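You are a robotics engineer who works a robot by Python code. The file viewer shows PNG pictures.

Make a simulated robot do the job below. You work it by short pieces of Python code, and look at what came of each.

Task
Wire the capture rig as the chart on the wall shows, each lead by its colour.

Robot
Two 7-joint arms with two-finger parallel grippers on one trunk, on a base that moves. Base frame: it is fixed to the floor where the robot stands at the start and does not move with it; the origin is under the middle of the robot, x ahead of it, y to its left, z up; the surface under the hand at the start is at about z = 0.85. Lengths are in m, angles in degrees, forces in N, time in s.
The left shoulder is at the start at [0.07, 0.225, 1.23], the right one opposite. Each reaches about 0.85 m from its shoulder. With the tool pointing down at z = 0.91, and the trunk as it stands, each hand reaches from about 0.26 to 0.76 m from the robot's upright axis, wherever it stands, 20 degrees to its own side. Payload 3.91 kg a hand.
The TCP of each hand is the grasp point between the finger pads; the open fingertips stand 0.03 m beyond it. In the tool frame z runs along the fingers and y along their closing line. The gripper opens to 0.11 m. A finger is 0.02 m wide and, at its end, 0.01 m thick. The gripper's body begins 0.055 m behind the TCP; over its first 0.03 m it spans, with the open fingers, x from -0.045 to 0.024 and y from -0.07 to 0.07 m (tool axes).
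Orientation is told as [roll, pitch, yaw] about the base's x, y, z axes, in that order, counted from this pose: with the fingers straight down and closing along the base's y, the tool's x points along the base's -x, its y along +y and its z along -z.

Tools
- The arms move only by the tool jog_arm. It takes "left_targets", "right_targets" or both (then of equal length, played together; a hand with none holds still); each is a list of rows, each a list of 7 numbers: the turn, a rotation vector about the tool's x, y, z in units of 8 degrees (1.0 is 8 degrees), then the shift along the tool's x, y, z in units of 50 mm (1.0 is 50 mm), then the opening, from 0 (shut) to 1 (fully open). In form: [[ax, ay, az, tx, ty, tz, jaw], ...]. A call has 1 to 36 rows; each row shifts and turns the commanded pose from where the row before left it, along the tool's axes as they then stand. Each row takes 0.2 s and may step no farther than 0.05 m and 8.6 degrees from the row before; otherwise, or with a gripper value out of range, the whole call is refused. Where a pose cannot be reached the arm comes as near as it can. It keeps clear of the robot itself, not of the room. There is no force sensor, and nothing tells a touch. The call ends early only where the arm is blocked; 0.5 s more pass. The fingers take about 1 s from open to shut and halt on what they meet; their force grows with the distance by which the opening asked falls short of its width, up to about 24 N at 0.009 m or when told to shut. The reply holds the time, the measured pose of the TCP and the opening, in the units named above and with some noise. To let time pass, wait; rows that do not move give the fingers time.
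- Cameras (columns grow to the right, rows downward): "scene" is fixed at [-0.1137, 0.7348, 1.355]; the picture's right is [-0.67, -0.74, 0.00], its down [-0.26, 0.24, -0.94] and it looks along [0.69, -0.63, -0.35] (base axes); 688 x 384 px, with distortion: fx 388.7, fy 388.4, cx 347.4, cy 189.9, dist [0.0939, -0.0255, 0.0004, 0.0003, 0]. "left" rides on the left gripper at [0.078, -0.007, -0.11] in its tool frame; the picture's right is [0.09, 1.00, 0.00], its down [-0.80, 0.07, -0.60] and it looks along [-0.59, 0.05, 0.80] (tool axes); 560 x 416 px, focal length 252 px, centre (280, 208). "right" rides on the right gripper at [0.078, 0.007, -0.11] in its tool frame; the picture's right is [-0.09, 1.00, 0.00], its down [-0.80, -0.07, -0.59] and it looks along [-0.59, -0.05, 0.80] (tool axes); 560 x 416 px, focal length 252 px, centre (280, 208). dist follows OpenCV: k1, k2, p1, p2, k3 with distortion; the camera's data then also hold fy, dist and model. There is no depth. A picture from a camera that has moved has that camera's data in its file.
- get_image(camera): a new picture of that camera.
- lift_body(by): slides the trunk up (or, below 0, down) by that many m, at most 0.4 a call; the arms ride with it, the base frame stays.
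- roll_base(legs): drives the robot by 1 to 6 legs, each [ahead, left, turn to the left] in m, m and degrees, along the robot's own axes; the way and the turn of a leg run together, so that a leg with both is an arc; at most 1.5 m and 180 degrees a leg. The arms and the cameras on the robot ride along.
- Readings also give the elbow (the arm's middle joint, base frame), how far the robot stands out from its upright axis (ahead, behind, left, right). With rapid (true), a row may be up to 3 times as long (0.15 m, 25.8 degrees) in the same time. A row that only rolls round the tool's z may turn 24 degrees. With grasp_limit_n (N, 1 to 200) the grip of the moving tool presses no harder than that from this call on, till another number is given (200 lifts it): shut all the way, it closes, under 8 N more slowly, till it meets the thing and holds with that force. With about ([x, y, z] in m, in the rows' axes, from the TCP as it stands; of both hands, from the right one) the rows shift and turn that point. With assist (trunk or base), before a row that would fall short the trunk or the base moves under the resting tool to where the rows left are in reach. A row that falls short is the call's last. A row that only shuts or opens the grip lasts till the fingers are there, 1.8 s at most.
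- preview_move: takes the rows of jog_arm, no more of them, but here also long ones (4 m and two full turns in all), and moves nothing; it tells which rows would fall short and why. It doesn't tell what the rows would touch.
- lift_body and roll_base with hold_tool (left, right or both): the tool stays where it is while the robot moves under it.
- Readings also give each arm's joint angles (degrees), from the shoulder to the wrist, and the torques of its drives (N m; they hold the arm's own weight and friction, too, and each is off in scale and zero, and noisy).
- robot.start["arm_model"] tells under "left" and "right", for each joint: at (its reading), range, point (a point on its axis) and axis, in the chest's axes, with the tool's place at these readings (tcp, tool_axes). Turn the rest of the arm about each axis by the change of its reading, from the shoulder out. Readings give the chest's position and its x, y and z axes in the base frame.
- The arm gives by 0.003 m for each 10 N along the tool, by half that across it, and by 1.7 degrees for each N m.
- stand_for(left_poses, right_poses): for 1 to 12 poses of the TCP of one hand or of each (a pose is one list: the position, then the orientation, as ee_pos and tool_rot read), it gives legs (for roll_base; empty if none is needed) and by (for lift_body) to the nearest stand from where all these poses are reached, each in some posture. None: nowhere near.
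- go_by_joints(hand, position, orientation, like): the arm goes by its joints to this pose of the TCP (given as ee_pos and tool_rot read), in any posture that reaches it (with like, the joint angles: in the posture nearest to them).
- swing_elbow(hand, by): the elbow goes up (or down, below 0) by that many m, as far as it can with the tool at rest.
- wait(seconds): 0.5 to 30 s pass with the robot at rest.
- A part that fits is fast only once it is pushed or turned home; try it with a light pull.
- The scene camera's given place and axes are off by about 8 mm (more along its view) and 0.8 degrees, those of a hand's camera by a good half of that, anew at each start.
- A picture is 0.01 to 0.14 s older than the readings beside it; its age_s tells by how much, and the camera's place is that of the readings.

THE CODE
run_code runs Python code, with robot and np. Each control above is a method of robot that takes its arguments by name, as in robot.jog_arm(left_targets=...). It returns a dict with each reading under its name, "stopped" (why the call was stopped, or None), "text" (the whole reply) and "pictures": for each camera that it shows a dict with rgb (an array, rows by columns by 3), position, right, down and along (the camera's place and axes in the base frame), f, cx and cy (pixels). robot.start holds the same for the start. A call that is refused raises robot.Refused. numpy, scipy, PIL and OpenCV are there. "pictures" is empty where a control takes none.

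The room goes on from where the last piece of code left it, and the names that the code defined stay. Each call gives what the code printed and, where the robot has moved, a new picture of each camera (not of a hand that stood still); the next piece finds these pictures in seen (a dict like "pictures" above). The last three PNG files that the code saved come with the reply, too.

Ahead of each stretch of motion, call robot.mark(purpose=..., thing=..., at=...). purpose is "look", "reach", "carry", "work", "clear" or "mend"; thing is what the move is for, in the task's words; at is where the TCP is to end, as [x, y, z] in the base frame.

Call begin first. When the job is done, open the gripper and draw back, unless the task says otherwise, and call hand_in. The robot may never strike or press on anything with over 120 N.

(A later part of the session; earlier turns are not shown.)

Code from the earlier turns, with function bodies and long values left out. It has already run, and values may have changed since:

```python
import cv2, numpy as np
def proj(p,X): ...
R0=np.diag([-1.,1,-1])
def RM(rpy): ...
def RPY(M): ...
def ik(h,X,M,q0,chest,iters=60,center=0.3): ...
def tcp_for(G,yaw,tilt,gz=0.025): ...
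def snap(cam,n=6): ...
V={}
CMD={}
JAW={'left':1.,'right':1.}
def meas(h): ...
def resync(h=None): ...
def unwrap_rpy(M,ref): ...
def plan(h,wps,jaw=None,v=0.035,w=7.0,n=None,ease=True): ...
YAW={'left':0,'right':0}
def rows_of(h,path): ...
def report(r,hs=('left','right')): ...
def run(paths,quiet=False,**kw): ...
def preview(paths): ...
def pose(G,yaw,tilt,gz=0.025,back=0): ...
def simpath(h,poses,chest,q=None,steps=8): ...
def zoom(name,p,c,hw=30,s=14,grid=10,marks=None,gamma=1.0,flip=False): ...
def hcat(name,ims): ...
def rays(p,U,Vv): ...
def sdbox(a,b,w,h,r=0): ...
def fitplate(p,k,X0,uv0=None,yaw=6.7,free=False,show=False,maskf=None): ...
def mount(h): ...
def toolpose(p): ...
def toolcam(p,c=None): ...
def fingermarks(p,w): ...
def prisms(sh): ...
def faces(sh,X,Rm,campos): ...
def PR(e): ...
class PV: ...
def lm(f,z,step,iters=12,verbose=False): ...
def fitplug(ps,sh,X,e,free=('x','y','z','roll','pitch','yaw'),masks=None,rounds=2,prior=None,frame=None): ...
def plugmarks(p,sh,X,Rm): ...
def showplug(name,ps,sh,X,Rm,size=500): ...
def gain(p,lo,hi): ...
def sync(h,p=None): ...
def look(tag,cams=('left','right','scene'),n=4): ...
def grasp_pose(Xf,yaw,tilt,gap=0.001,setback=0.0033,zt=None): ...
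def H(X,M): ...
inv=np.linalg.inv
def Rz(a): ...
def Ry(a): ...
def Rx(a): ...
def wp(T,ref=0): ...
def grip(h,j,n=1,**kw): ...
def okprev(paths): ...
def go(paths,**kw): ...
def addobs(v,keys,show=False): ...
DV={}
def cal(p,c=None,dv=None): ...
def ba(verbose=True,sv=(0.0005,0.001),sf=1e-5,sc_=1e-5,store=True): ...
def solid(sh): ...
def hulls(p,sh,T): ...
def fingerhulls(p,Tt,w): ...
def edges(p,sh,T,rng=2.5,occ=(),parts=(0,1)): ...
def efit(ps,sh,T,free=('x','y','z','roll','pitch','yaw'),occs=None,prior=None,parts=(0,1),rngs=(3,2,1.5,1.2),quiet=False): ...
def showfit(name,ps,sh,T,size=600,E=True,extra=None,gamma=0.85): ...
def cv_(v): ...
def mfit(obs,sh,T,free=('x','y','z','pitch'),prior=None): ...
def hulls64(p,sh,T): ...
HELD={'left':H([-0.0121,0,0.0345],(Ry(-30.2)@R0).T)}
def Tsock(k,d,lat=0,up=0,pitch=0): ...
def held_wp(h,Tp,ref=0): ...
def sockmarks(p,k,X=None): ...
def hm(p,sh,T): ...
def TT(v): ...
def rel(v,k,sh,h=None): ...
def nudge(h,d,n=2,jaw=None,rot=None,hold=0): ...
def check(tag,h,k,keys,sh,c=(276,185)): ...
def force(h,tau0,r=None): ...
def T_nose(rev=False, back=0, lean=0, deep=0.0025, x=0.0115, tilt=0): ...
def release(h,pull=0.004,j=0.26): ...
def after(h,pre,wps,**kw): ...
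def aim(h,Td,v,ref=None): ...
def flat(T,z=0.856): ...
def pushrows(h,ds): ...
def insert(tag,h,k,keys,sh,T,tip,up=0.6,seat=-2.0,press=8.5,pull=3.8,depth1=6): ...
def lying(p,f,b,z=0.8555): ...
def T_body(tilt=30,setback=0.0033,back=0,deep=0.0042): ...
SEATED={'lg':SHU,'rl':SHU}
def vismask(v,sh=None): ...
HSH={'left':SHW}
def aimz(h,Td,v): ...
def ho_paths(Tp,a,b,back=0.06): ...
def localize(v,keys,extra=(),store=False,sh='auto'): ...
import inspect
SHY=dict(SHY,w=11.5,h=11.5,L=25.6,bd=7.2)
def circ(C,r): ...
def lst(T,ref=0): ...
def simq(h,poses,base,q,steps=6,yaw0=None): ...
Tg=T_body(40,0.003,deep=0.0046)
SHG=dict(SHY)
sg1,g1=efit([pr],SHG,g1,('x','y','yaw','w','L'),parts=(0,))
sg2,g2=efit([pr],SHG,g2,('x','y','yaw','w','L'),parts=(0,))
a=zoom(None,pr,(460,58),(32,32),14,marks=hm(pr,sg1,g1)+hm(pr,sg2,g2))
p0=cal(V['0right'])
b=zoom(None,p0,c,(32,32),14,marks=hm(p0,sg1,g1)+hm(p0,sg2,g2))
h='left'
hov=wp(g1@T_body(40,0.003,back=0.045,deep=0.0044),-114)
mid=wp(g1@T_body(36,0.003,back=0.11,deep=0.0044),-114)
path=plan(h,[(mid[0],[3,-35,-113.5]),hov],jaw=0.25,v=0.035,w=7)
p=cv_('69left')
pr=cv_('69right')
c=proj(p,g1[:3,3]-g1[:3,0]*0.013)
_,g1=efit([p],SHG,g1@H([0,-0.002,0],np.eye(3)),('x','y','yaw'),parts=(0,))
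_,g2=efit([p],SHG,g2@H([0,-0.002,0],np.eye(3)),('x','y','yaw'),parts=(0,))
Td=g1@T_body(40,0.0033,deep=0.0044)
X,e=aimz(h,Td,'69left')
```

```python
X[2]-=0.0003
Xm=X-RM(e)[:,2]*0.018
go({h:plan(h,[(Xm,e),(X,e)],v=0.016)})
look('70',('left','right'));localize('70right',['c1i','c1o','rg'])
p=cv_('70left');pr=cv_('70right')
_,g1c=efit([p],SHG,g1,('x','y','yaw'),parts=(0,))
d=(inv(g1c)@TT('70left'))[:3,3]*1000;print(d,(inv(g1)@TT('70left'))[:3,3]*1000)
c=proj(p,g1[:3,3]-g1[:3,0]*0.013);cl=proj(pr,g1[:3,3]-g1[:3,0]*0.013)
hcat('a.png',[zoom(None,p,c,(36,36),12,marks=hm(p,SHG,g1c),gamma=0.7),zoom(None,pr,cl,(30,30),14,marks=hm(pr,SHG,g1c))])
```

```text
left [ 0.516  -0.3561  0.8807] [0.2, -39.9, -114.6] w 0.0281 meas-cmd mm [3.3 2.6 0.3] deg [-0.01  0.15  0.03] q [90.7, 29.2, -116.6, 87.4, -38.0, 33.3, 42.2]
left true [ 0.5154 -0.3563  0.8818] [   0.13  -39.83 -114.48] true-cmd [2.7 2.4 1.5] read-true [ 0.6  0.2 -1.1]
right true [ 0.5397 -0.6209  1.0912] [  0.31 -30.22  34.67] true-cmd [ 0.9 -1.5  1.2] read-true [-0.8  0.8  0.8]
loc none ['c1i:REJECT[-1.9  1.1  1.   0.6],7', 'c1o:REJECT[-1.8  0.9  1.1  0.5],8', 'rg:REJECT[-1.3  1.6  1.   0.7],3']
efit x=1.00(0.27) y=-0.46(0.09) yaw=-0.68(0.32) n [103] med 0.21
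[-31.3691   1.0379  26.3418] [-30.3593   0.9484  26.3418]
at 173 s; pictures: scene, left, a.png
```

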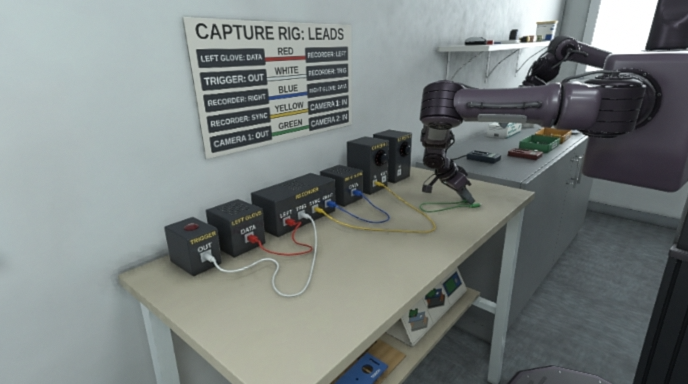

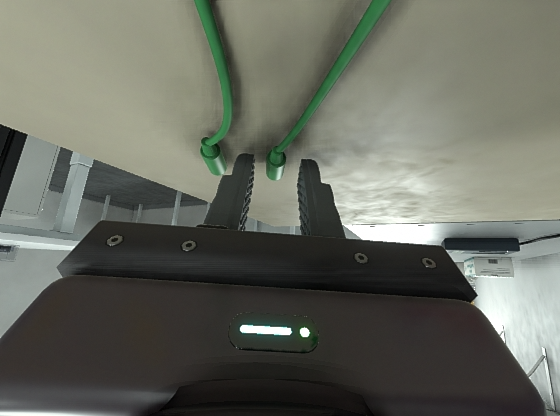

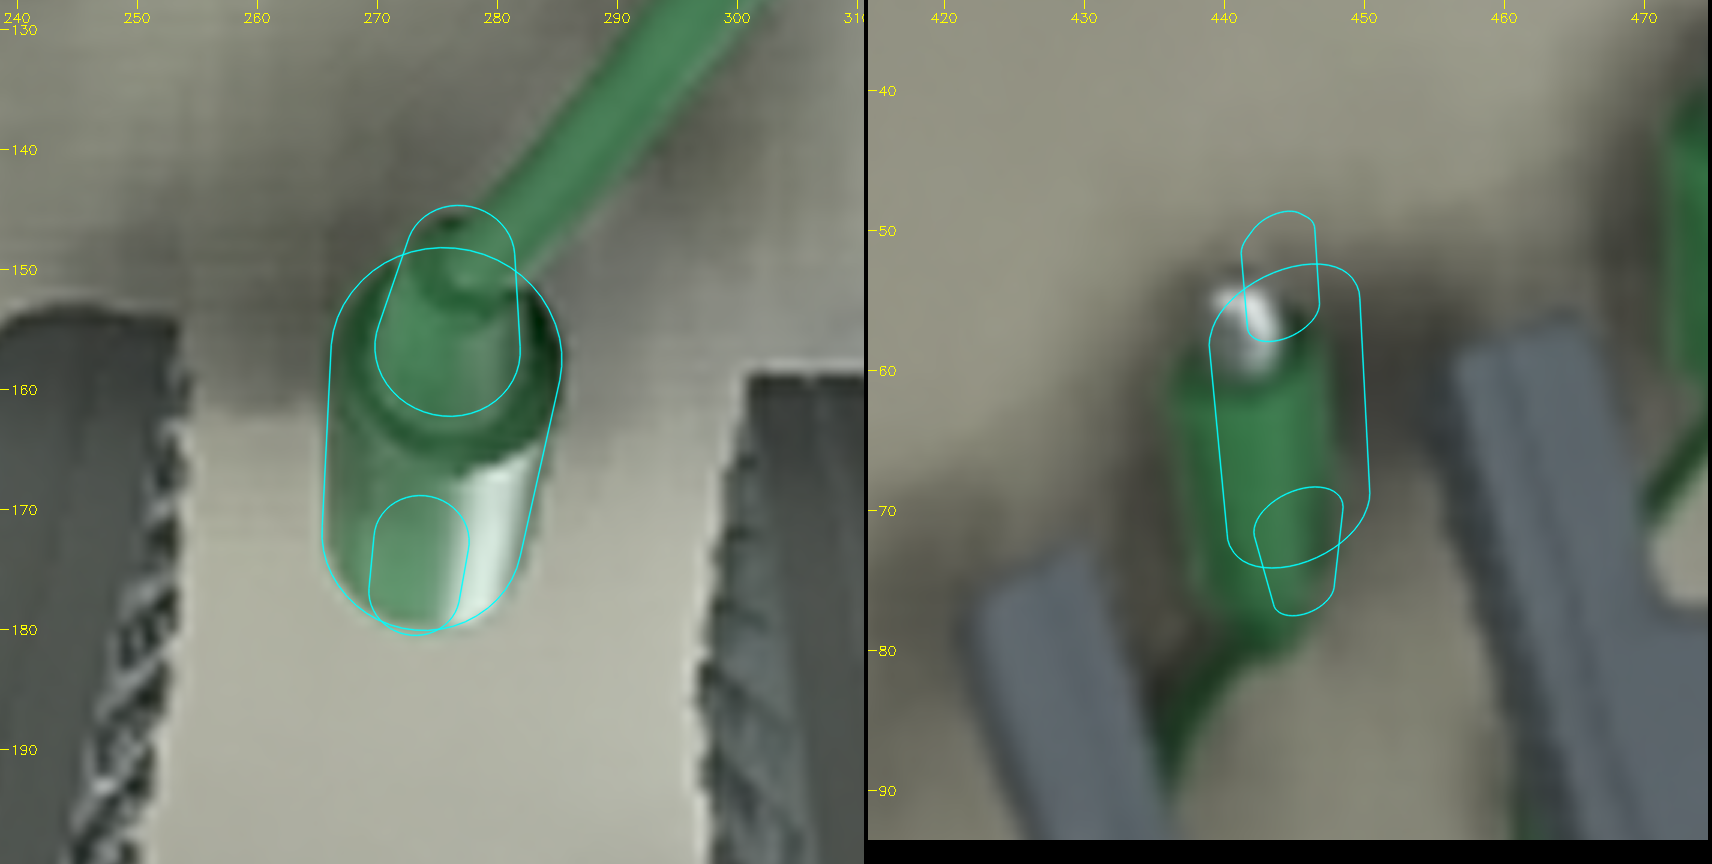

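```python
grip(h,0.0)
look('71',('left','right'))
p=cv_('71left');pr=cv_('71right')
G=inv(TT('70left'))@g1c;G[:3,3]=(G[:3,3]+(inv(TT('70left'))@g1)[:3,3])/2;G[1,3]=0;G[:3,:3]=(Ry(-40)@R0).T
_,Tf=efit([p],SHG,TT('71left')@G,('y','z'),parts=(0,),rngs=(1.5,1.2))
HELD[h]=inv(TT('71left'))@Tf;HSH[h]=SHG;print(HELD[h][:3,3]*1000)
c=proj(p,g1[:3,3]-g1[:3,0]*0.013);cl=proj(pr,g1[:3,3]-g1[:3,0]*0.013)
hcat('a.png',[zoom(None,p,c,(30,30),11,marks=hm(p,SHG,Tf),gamma=0.7),zoom(None,p,c,(30,30),11,gamma=0.7),zoom(None,pr,cl,(26,26),12)])
```

```text
left [ 0.5158 -0.3559  0.8802] [0.1, -39.9, -114.5] w 0.0109 meas-cmd mm [ 3.1  2.8 -0.2] deg [0.02 0.22 0.07] q [90.6, 29.2, -116.6, 87.4, -38.0, 33.3, 42.2]
left true [ 0.5152 -0.3562  0.8814] [   0.02  -39.8  -114.4 ] true-cmd [2.4 2.5 1. ] read-true [ 0.6  0.3 -1.2]
right true [ 0.5397 -0.621   1.0912] [  0.31 -30.22  34.66] true-cmd [ 0.9 -1.6  1.2] read-true [-0.8  0.9  0.8]
efit y=0.02(0.07) z=0.89(0.11) n [95] med 0.19
[-7.4039  0.0195 39.3129]
at 174 s; pictures: scene, left, a.png
```

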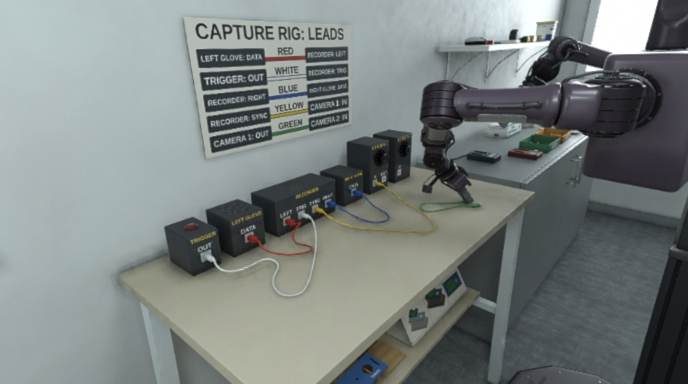

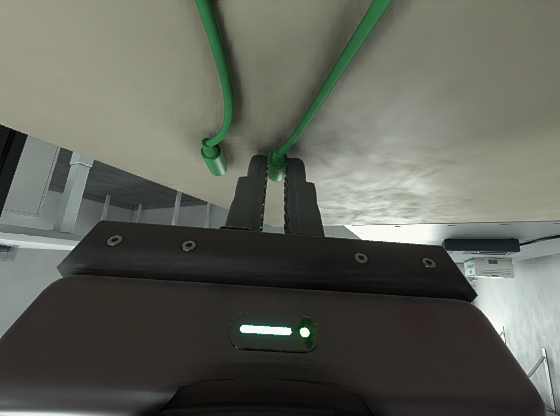

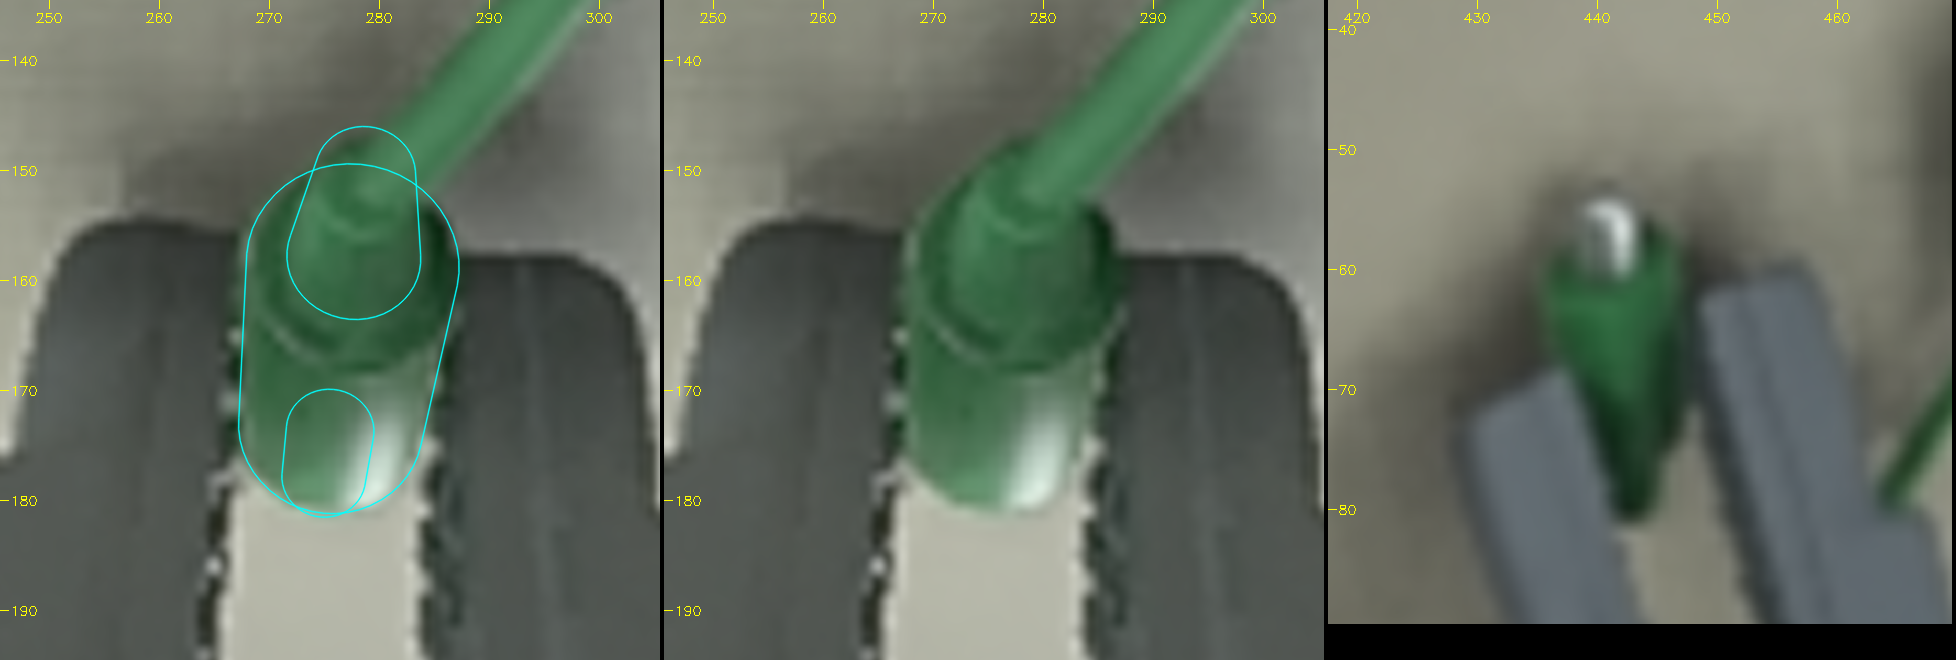

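```python
robot.mark(purpose='carry',thing='green plug to CAMERA 1 OUT',at=held_wp(h,Tsock('c1o',-0.021))[0].tolist())
wps=[held_wp(h,H([0.508,-0.384,0.876],Rz(-112)),-110),
     held_wp(h,H([0.60,-0.39,0.902],Rz(-75)),-75),
     held_wp(h,H([0.695,-0.335,0.906],Rz(-27)),-30),
     held_wp(h,Tsock('c1o',-0.05,-0.001,0.007),0),
     held_wp(h,Tsock('c1o',-0.022,-0.001,-0.0008))]
path=plan(h,wps,v=0.027,w=7.5)
for q in path: print(q[0].round(3),RPY(q[1]).round(0),q[2])
go({h:path})
T,tip=check('72',h,'c1o',['c1o','c1i','c2i','rg'],SHG,c=(276,176))
```

```text
[ 0.517 -0.356  0.895] [   0.  -40. -113.] 0.0
[ 0.531 -0.356  0.91 ] [   0.  -40. -107.] 0.0
[ 0.546 -0.357  0.917] [   0.  -40. -100.] 0.0
[ 0.56  -0.358  0.922] [ -0. -40. -92.] 0.0
[ 0.573 -0.359  0.925] [  0. -40. -85.] 0.0
[ 0.586 -0.36   0.927] [ -0. -40. -78.] 0.0
[ 0.599 -0.36   0.928] [ -0. -40. -71.] 0.0
[ 0.611 -0.357  0.929] [  0. -40. -64.] 0.0
[ 0.622 -0.352  0.93 ] [ -0. -40. -57.] 0.0
[ 0.634 -0.345  0.93 ] [  0. -40. -49.] 0.0
[ 0.645 -0.337  0.931] [  0. -40. -42.] 0.0
[ 0.655 -0.33   0.931] [ -0. -40. -35.] 0.0
[ 0.666 -0.322  0.931] [  0. -40. -28.] 0.0
[ 0.675 -0.315  0.931] [  0. -40. -21.] 0.0
[ 0.681 -0.307  0.93 ] [ -0. -40. -14.] 0.0
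[ 0.688 -0.299  0.929] [  0. -40.  -6.] 0.0
[ 0.696 -0.289  0.926] [  0. -40.   1.] 0.0
[ 0.713 -0.279  0.921] [  0. -40.   7.] 0.0
[ 0.733 -0.276  0.916] [  0. -40.   7.] 0.0
[ 0.743 -0.275  0.913] [  0. -40.   7.] 0.0
left [ 0.7445 -0.2731  0.9126] [0.1, -39.8, 6.9] w 0.0109 meas-cmd mm [ 1.6  2.2 -0.6] deg [0.05 0.21 0.26] q [81.5, 20.1, -96.0, 68.8, -52.3, -36.0, 136.2]
left true [ 0.7446 -0.2735  0.9128] [ -0.04 -39.82   7.05] true-cmd [ 1.7  1.8 -0.4] read-true [-0.1  0.4 -0.2]
loc 72left ['c1o:ok', 'c1i:REJECT[-1.6  1.3  1.   0.1],15', 'c2i:ok', 'rg:REJECT[-2.   1.1  1.  -0.4],14'] [-1.23  0.85 -0.79] res [ 0.   1.1  0.  -1.1]
front [-21.35   1.73  -2.08] tip [-11.85   1.78  -2.11] rpy [0.1  0.19 0.29]
at 178 s; pictures: scene, left, a.png
```

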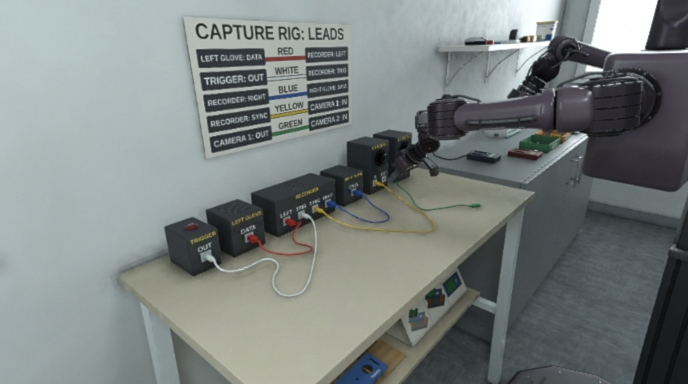

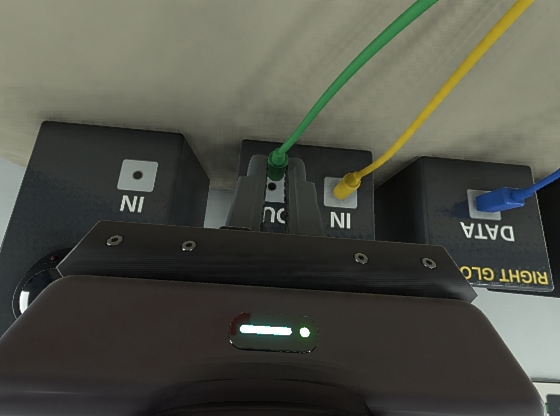

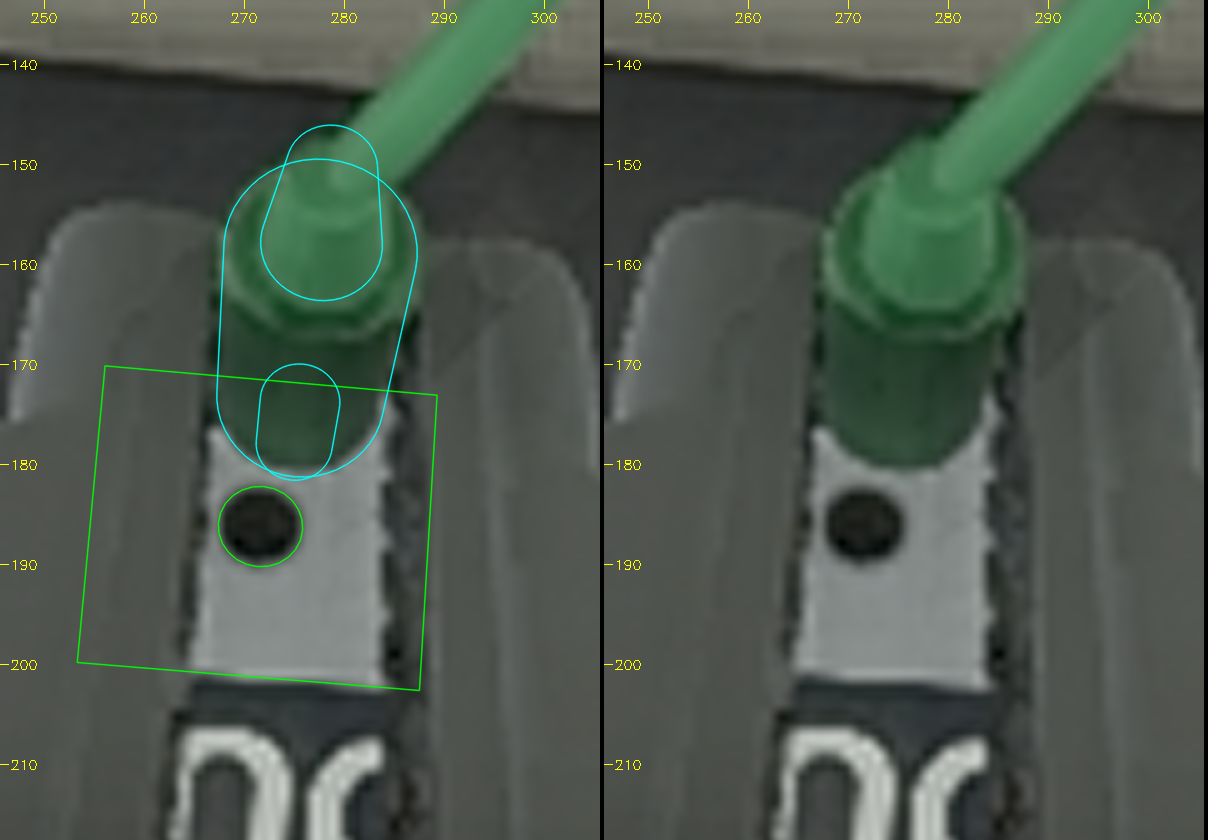

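```python
HELD[h]=HELD[h]@H([0,0,-0.0005],np.eye(3))
T,tip=rel('72left','c1o',SHG)
pushrows(h,[[4.5,-1.3,1.9],[7.5,-1.8,2.6]])
T,tip=check('73',h,'c1o',['c1o','c1i','c2i','rg'],SHG,c=(276,176))
```

```text
front [-21.35   1.73  -2.58] tip [-11.85   1.78  -2.61] rpy [0.1  0.19 0.29]
left true [ 0.7511 -0.2756  0.9151] [  0.18 -39.83   6.77] true-cmd [ 0.5  0.6 -0.7] read-true [ 1.1  2.2 -0.6]
loc 73left ['c1o:ok', 'c1i:REJECT[-1.7  1.1  1.   0.2],16', 'c2i:ok', 'rg:REJECT[-1.1  1.2  1.   0.4],14'] [ 0.37  1.7  -0.84] res [-0.   0.3  0.1 -0.3]
front [-13.49  -0.42  -0.37] tip [-3.99 -0.38 -0.4 ] rpy [0.19 0.17 0.2 ]
at 179 s; pictures: scene, left, a.png
```

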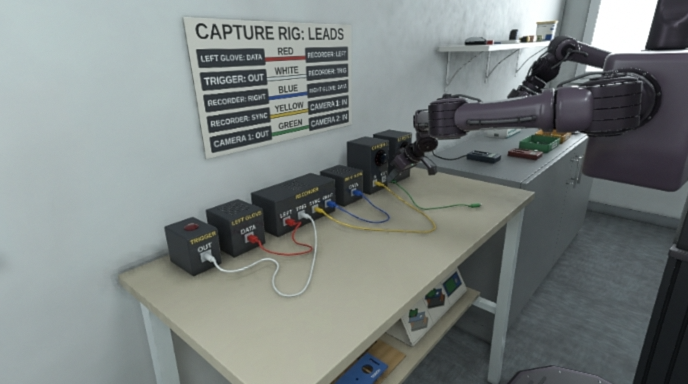

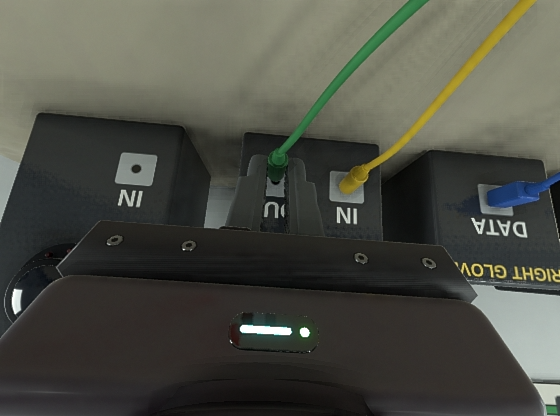

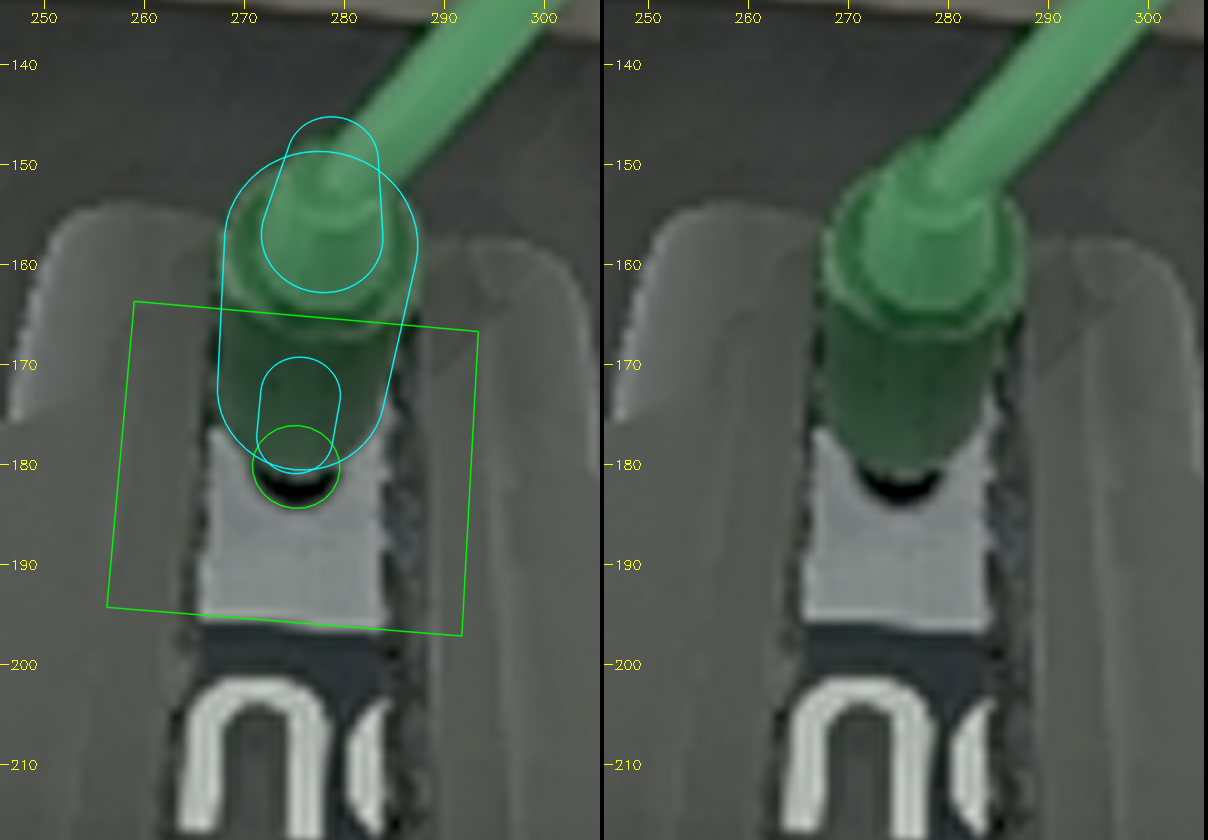

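```python
src=inspect.getsource(localize).replace('13.5 if k in SEATED','17.5 if k in SEATED');exec(src,globals())
localize('73left',['c1o','c1i','c2i','rg']);T,tip=rel('73left','c1o',SHG)
ok,q0=insert('74',h,'c1o',['c1i','c2i','rg'],SHG,T,tip,up=0,seat=-0.5,press=6.5,pull=3.8,depth1=5)
```

```text
loc 73left ['c1o:ok', 'c1i:ok', 'c2i:ok', 'rg:ok'] [ 0.39  1.86 -0.98] res [-0.2  2.   1.2 -1.5 -0.  -0.8 -0.5 -1.3]
front [-13.45  -0.4   -0.53] tip [-3.95 -0.37 -0.56] rpy [0.09 0.17 0.19]
half-way force [ 5.8 -2.1 -0.6]
left true [ 0.759  -0.2728  0.9144] [  0.23 -39.46   6.89] true-cmd [-0.5  2.  -1.9] read-true [1.1 0.4 0.9]
loc 74aleft ['c1i:ok', 'c2i:ok', 'rg:ok'] [1.09 0.73 0.38] res [ 1.4 -0.5 -0.2  0.2 -0.9  0.2]
front [-4.85  0.25  0.03] tip [ 4.65  0.29 -0.06] rpy [0.15 0.53 0.28]
press force [16.2 -2.4 -2.9]
left true [ 0.7653 -0.2721  0.9149] [  0.3  -39.12   6.72] true-cmd [-4.7  1.4 -1.5] read-true [ 1.5 -0.3  0.7]
loc 74bleft ['c1i:ok', 'c2i:ok', 'rg:ok'] [ 0.77  0.59 -0.13] res [ 1.4 -0.4 -0.2  0.  -0.9  0.3]
front [ 1.04  0.05 -0.23] tip [10.54  0.07 -0.37] rpy [0.22 0.87 0.13]
overshoot 5.133551745358924
pull force [-2.6 -0.8  1.7]
left true [ 0.7652 -0.2727  0.9149] [ -0.01 -39.85   7.06] true-cmd [ 4.   1.8 -1.5] read-true [1.3 0.2 0.3]
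loc 74cleft ['c1i:ok', 'c2i:ok', 'rg:ok'] [ 0.53  1.2  -0.56] res [ 1.2 -0.3 -0.1 -0.1 -0.8  0.6]
front [ 1.02  0.08 -0.25] tip [10.52  0.13 -0.28] rpy [0.03 0.15 0.29]
HOLDS
at 182 s; pictures: scene, left, a.png
```

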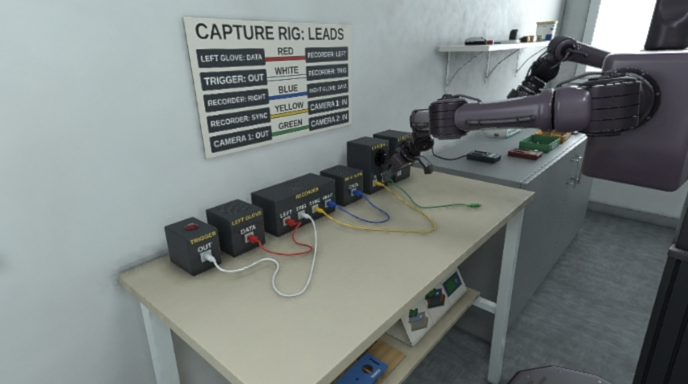

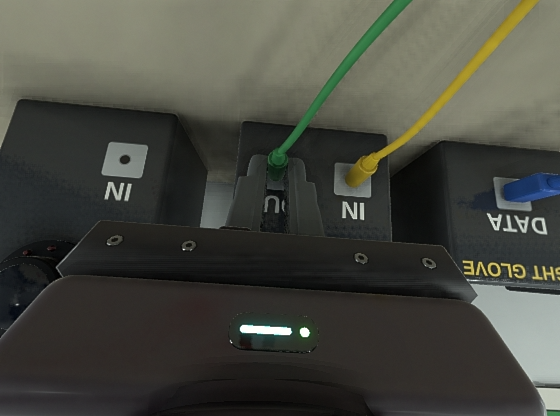

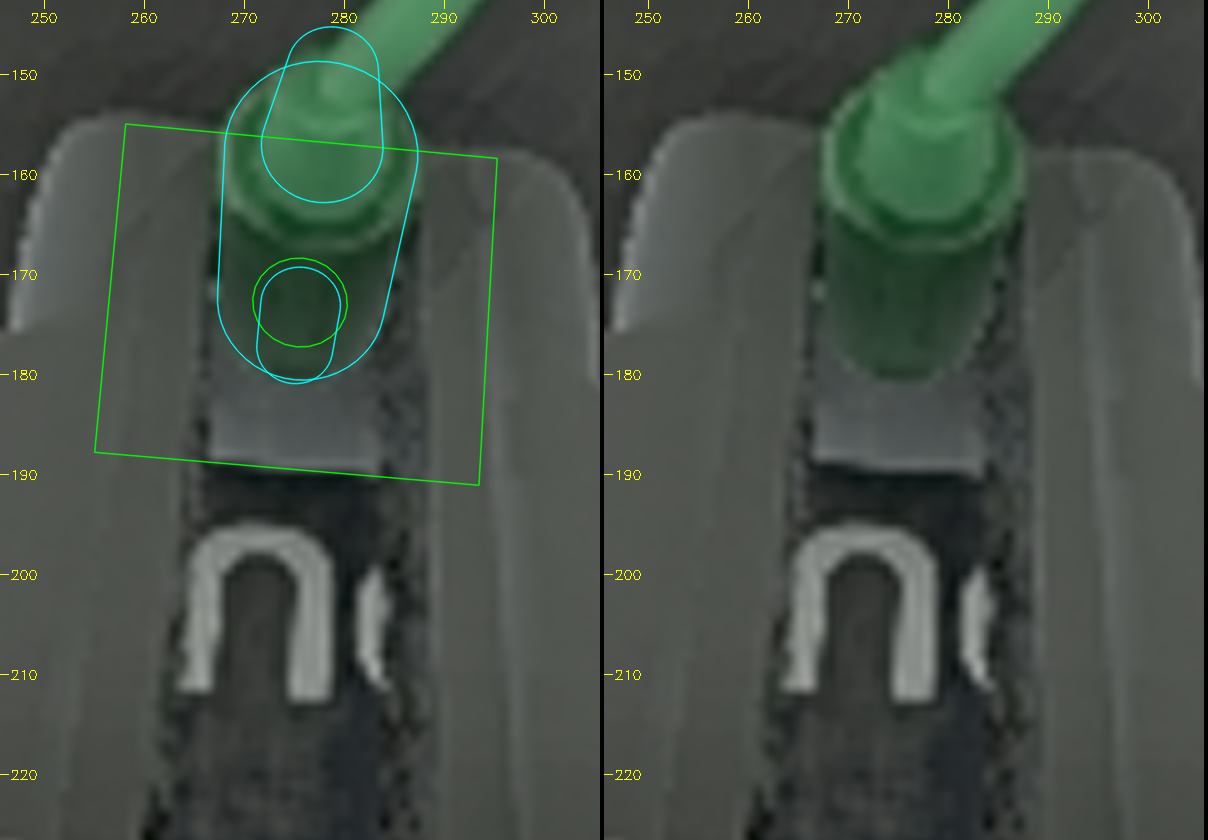

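```python
pushrows(h,[[-1.3,0,0]]*2);print(force(h,q0))
T,tip=check('75',h,'c1o',['c1i','c2i','rg'],SHG,c=(276,176))
look('75',('right',));DV['75right']=DV['68right']
pr=cv_('75right')
zoom('b.png',pr,(450,90),(70,80),7,grid=20,marks=hm(pr,SHG,g2))
```

```text
[-7.2  0.8  2.8]
left true [ 0.7662 -0.2726  0.9151] [ -0.16 -39.97   7.1 ] true-cmd [ 6.3  2.1 -1.2] read-true [ 0.1  0.2 -0. ]
loc 75left ['c1i:ok', 'c2i:ok', 'rg:ok'] [-0.5   1.15 -0.87] res [ 1.4 -0.4 -0.2 -0.1 -0.8  0.6]
front [ 1.05  0.06 -0.27] tip [10.55  0.09 -0.28] rpy [-0.08  0.04  0.23]
right true [ 0.5394 -0.6212  1.091 ] [  0.35 -30.21  34.63] true-cmd [ 0.6 -1.8  1. ] read-true [-1.2 -0.4 -0.8]
at 183 s; pictures: scene, a.png, b.png
```

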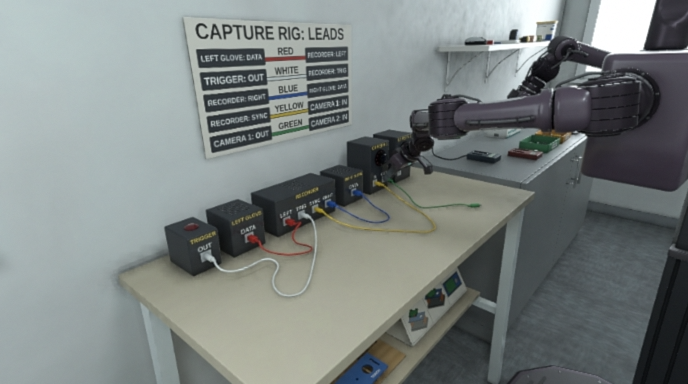

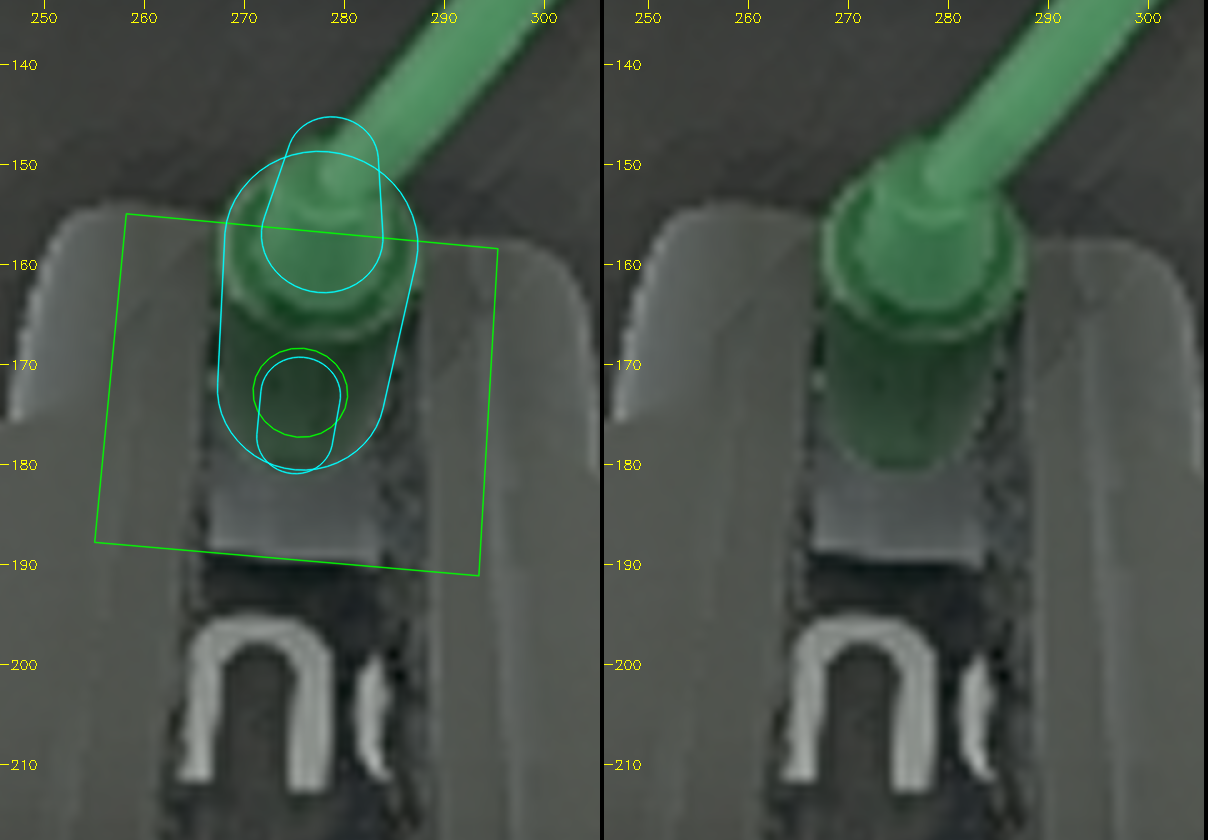

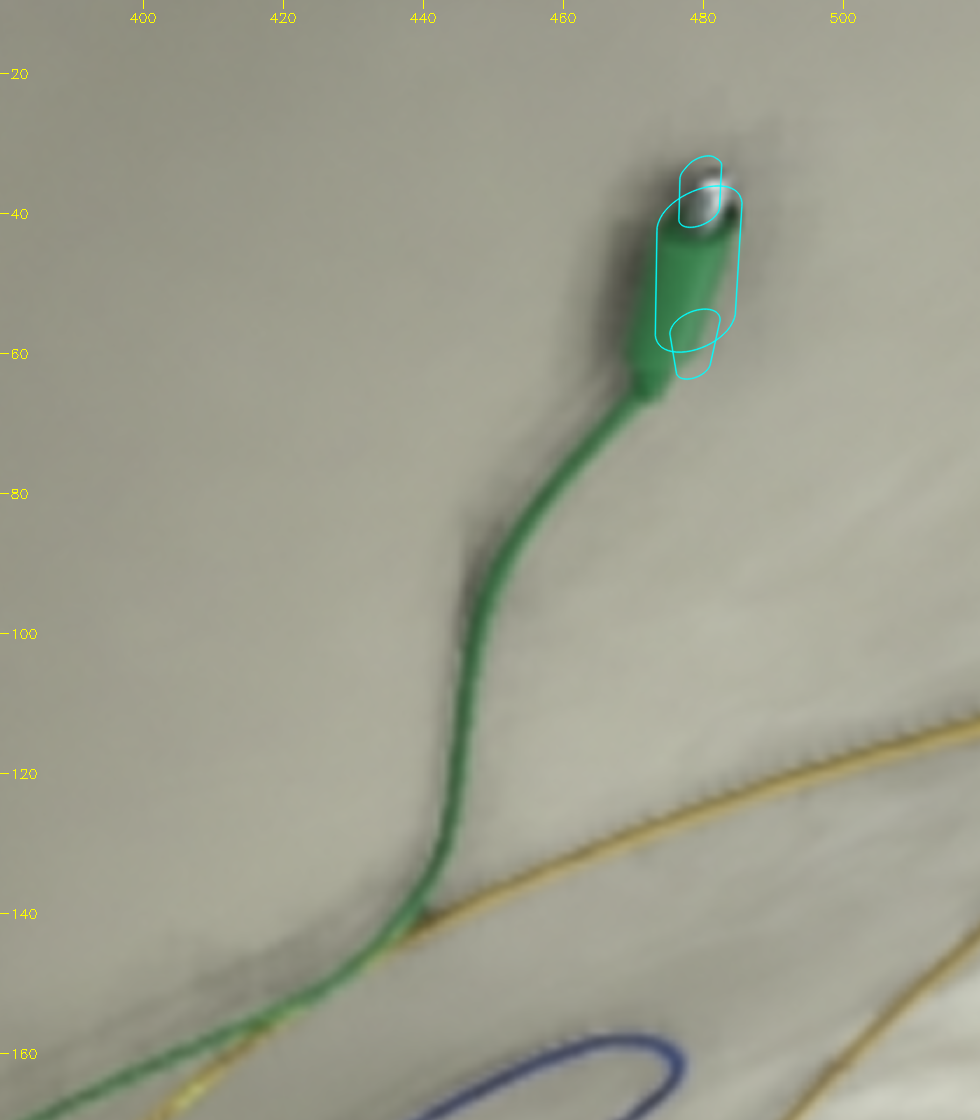

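```python
g2n=lying(pr,(479.5,40.5),(474,59))
_,g2n=efit([pr],SHG,g2n,('x','y','yaw'),parts=(0,))
yaw2=np.degrees(np.arctan2(g2n[1,0],g2n[0,0]));print(g2n[:3,3].round(4),yaw2)
showfit('b.png',[pr],SHG,g2n,500)
g2=H(g2n[:3,3]+[-0.002,0,0],Rz(yaw2))
X,M=CMD[h]
pre=release(h,pull=0.003,j=0.25)
Xb=X-M[:,2]*0.05
hov=wp(g2@T_body(40,0.003,back=0.045,deep=0.0044),-120)
hov=(hov[0]+[-0.0025,-0.0025,-0.001],hov[1])
path=after(h,pre,[(Xb+[0.003,0,0],[0,-40,6.0]),([0.645,-0.305,0.958],[0,-40,-35]),([0.54,-0.315,0.945],[0,-40,-100]),hov],v=0.03,w=8)
for q in path: print(q[0].round(3),RPY(q[1]).round(0),q[2])
print(okprev({h:path}))
```

```text
[ 0.4676 -0.3666  0.8555] yaw -125.3 len 0.0262
efit x=-1.02(0.39) y=-0.08(0.28) yaw=0.01(0.74) n [71] med 0.08
[ 0.4681 -0.3657  0.8555] -125.26966218310471
[ 0.763 -0.274  0.916] [  0. -40.   7.] 0.0
[ 0.763 -0.274  0.916] [  0. -40.   7.] 0.25
[ 0.763 -0.274  0.916] [  0. -40.   7.] 0.25
[ 0.753 -0.275  0.931] [  0. -40.   7.] 0.25
[ 0.735 -0.278  0.953] [  0. -40.   6.] 0.25
[ 0.708 -0.284  0.956] [ -0. -40.   1.] 0.25
[ 0.691 -0.29   0.957] [  0. -40.  -7.] 0.25
[ 0.678 -0.295  0.958] [  0. -40. -15.] 0.25
[ 0.666 -0.3    0.958] [  0. -40. -22.] 0.25
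[ 0.653 -0.303  0.958] [  0. -40. -30.] 0.25
[ 0.64  -0.306  0.958] [  0. -40. -38.] 0.25
[ 0.626 -0.307  0.958] [  0. -40. -46.] 0.25
[ 0.613 -0.309  0.957] [ -0. -40. -54.] 0.25
[ 0.601 -0.31   0.956] [ -0. -40. -61.] 0.25
[ 0.588 -0.311  0.954] [  0. -40. -69.] 0.25
[ 0.576 -0.312  0.952] [  0. -40. -77.] 0.25
[ 0.564 -0.313  0.95 ] [  0. -40. -85.] 0.25
[ 0.552 -0.314  0.948] [ -0. -40. -93.] 0.25
[ 0.539 -0.315  0.945] [   0.  -40. -100.] 0.25
[ 0.527 -0.316  0.939] [   0.  -40. -108.] 0.25
[ 0.514 -0.318  0.929] [   0.  -40. -116.] 0.25
[ 0.503 -0.319  0.919] [   0.  -40. -122.] 0.25
[ 0.498 -0.32   0.915] [   0.  -40. -125.] 0.25
(True, 'every row is in reach')
at 183 s; pictures: scene, b.png
```

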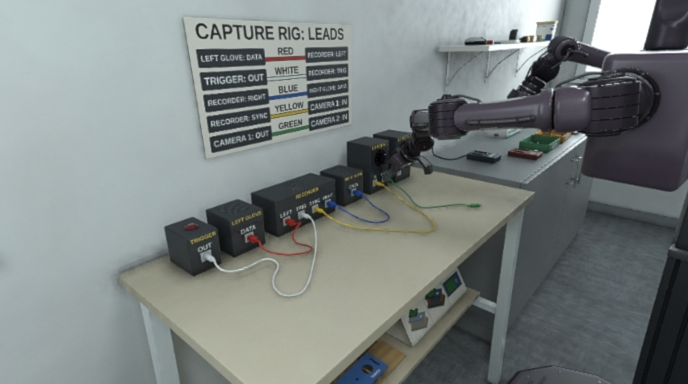

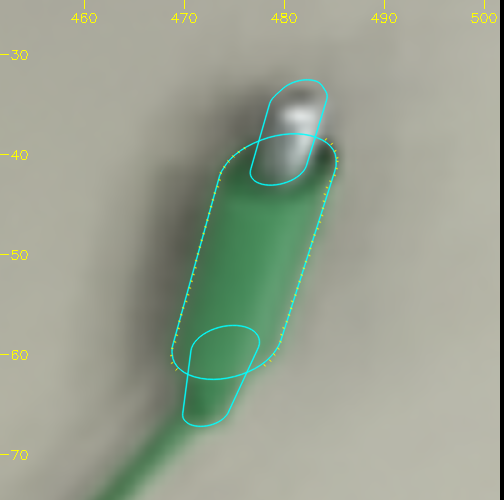

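```python
robot.mark(purpose='clear',thing='green plug in CAMERA 1 OUT',at=Xb.tolist())
go({h:path[:5]},quiet=True)
SEATED['c1o']=SHG; HSH[h]=None
robot.mark(purpose='reach',thing='green lead, second plug',at=wp(g2@Tg,-120)[0].tolist())
go({h:path[5:]})
look('76',('left',))
p=cv_('76left')
g2o=g2.copy()
_,g2=efit([p],SHG,g2,('x','y','yaw'),parts=(0,),rngs=(4,3,2,1.5,1.2))
print(g2[:3,3].round(4),np.degrees(np.arctan2(g2[1,0],g2[0,0])).round(1))
showfit('a.png',[p],SHG,g2,700)
```

```text
left [ 0.5027 -0.317   0.9157] [-0.5, -40.0, -124.5] w 0.0276 meas-cmd mm [4.7 2.7 1. ] deg [0.22 0.31 0.45] q [95.1, 32.4, -115.8, 88.9, -48.7, 41.1, 29.3]
left true [ 0.5018 -0.318   0.9146] [  -0.5   -40.04 -124.49] true-cmd [ 3.8  1.7 -0.2] read-true [0.9 1.  1.1]
efit x=-0.37(0.31) y=1.15(0.11) yaw=0.31(0.64) n [90] med 0.29
[ 0.4673 -0.3661  0.8555] -125.0
at 189 s; pictures: scene, left, a.png
```

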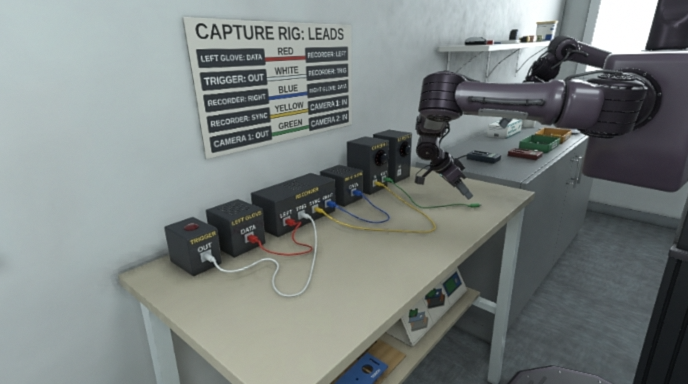

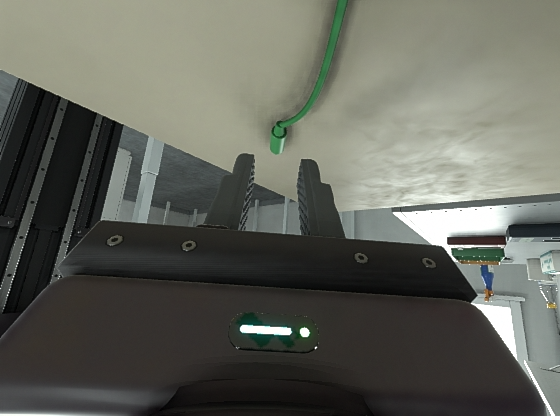

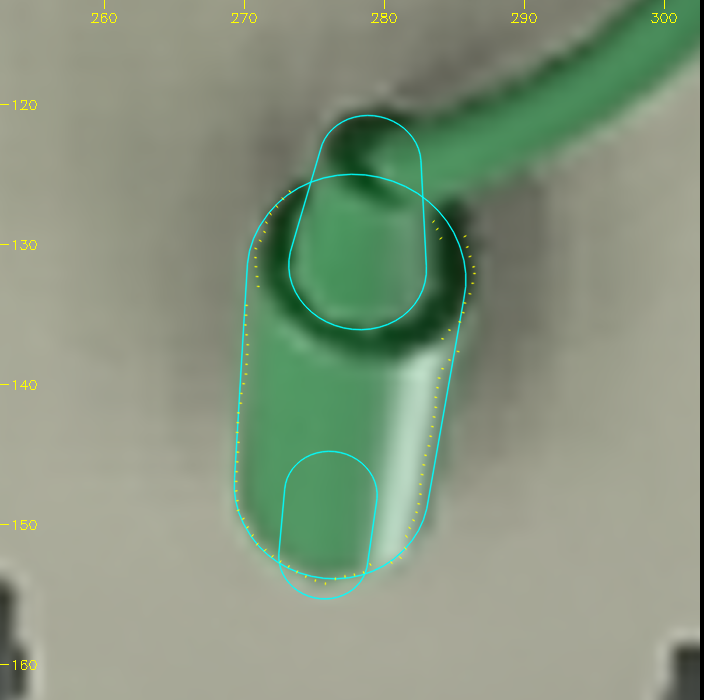

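```python
G1g=HELD[h].copy()
g2=g2@H([0,0.0002,0],np.eye(3))
Td=g2@T_body(40,0.0033,deep=0.0044)
X,e=aimz(h,Td,'76left');X[2]-=0.0001;print(X,e,Td[:3,3])
Xm=X-RM(e)[:,2]*0.018
go({h:plan(h,[(Xm,e),(X,e)],v=0.016)})
look('77',('left',))
p=cv_('77left')
_,g2c=efit([p],SHG,g2,('x','y','yaw'),parts=(0,))
d=(inv(g2c)@TT('77left'))[:3,3]*1000;print(d,(inv(g2)@TT('77left'))[:3,3]*1000)
c=proj(p,g2[:3,3]-g2[:3,0]*0.013)
a=zoom(None,p,c,(30,30),10,marks=hm(p,SHG,g2c),gamma=0.7)
if abs(d[1])<2.8 and abs(d[0]+30.8)<2.2 and abs(d[2]-25.8)<1.3:
    grip(h,0.0)
    look('78',('left',))
    p=cv_('78left')
    G=inv(TT('77left'))@g2c;G[1,3]=0;G[:3,:3]=(Ry(-40)@R0).T
    HELD[h]=G;HSH[h]=SHG;print(HELD[h][:3,3]*1000,G1g[:3,3]*1000)
    Tf=TT('78left')@G
    hcat('a.png',[a,zoom(None,p,c,(30,30),10,marks=hm(p,SHG,Tf),gamma=0.7),zoom(None,p,c,(30,30),10,gamma=0.7)])
else: hcat('a.png',[a])
```

```text
[ 0.4814 -0.3426  0.8806] [   0.4996  -39.9538 -125.7372] [ 0.4852 -0.3409  0.8813]
left [ 0.4846 -0.3414  0.8798] [0.1, -40.0, -124.8] w 0.0276 meas-cmd mm [ 3.2  1.2 -0.8] deg [0.14 0.28 0.68] q [89.8, 30.1, -115.1, 89.0, -45.5, 36.0, 30.6]
left true [ 0.4847 -0.3414  0.8793] [   0.07  -40.07 -124.84] true-cmd [ 3.4  1.2 -1.3] read-true [-0.1 -0.   0.5]
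efit x=-1.39(0.26) y=-0.47(0.09) yaw=-0.15(0.30) n [103] med 0.2
[-28.8669   0.3098  23.801 ] [-30.2604  -0.0837  23.801 ]
at 190 s; pictures: scene, left, a.png
```

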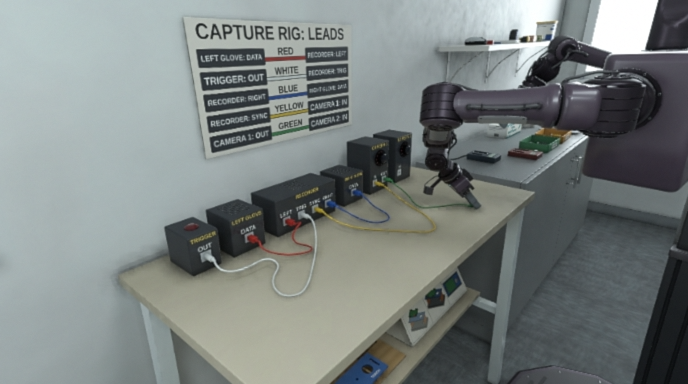

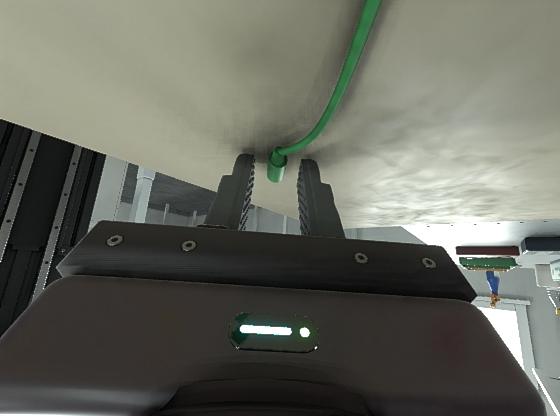

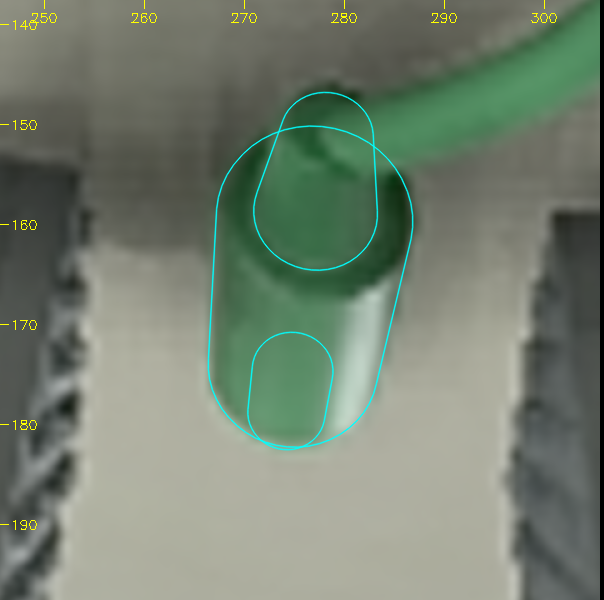

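```python
X,M=CMD[h];Xn=X-M[:,2]*0.0013
run({h:[(Xn,M,JAW[h],YAW[h]),(Xn,M,0.0,YAW[h])]})
look('78',('left',))
p=cv_('78left')
g2m=g2c.copy();g2m[:3,3]=(g2c[:3,3]+g2[:3,3])/2
G=inv(TT('78left'))@g2m;G[1,3]=0;G[:3,:3]=(Ry(-40)@R0).T
HELD[h]=G;HSH[h]=SHG;print(HELD[h][:3,3]*1000,G1g[:3,3]*1000)
Tf=TT('78left')@G
hcat('a.png',[zoom(None,p,c,(30,30),12,marks=hm(p,SHG,Tf),gamma=0.7),zoom(None,p,c,(30,30),12,gamma=0.7)])
```

```text
left [ 0.4865 -0.3412  0.8819] [0.0, -40.2, -125.2] w 0.0103 meas-cmd mm [4.7 0.7 0.3] deg [0.02 0.45 0.22] q [90.2, 29.9, -115.3, 88.8, -45.8, 36.6, 30.1]
left true [ 0.4852 -0.3405  0.8818] [  -0.02  -40.14 -125.38] true-cmd [3.4 1.4 0.2] read-true [ 1.3 -0.7  0.1]
[-6.4634  0.     39.7901] [-7.0825  0.0195 39.6959]
at 191 s; pictures: scene, left, a.png
```

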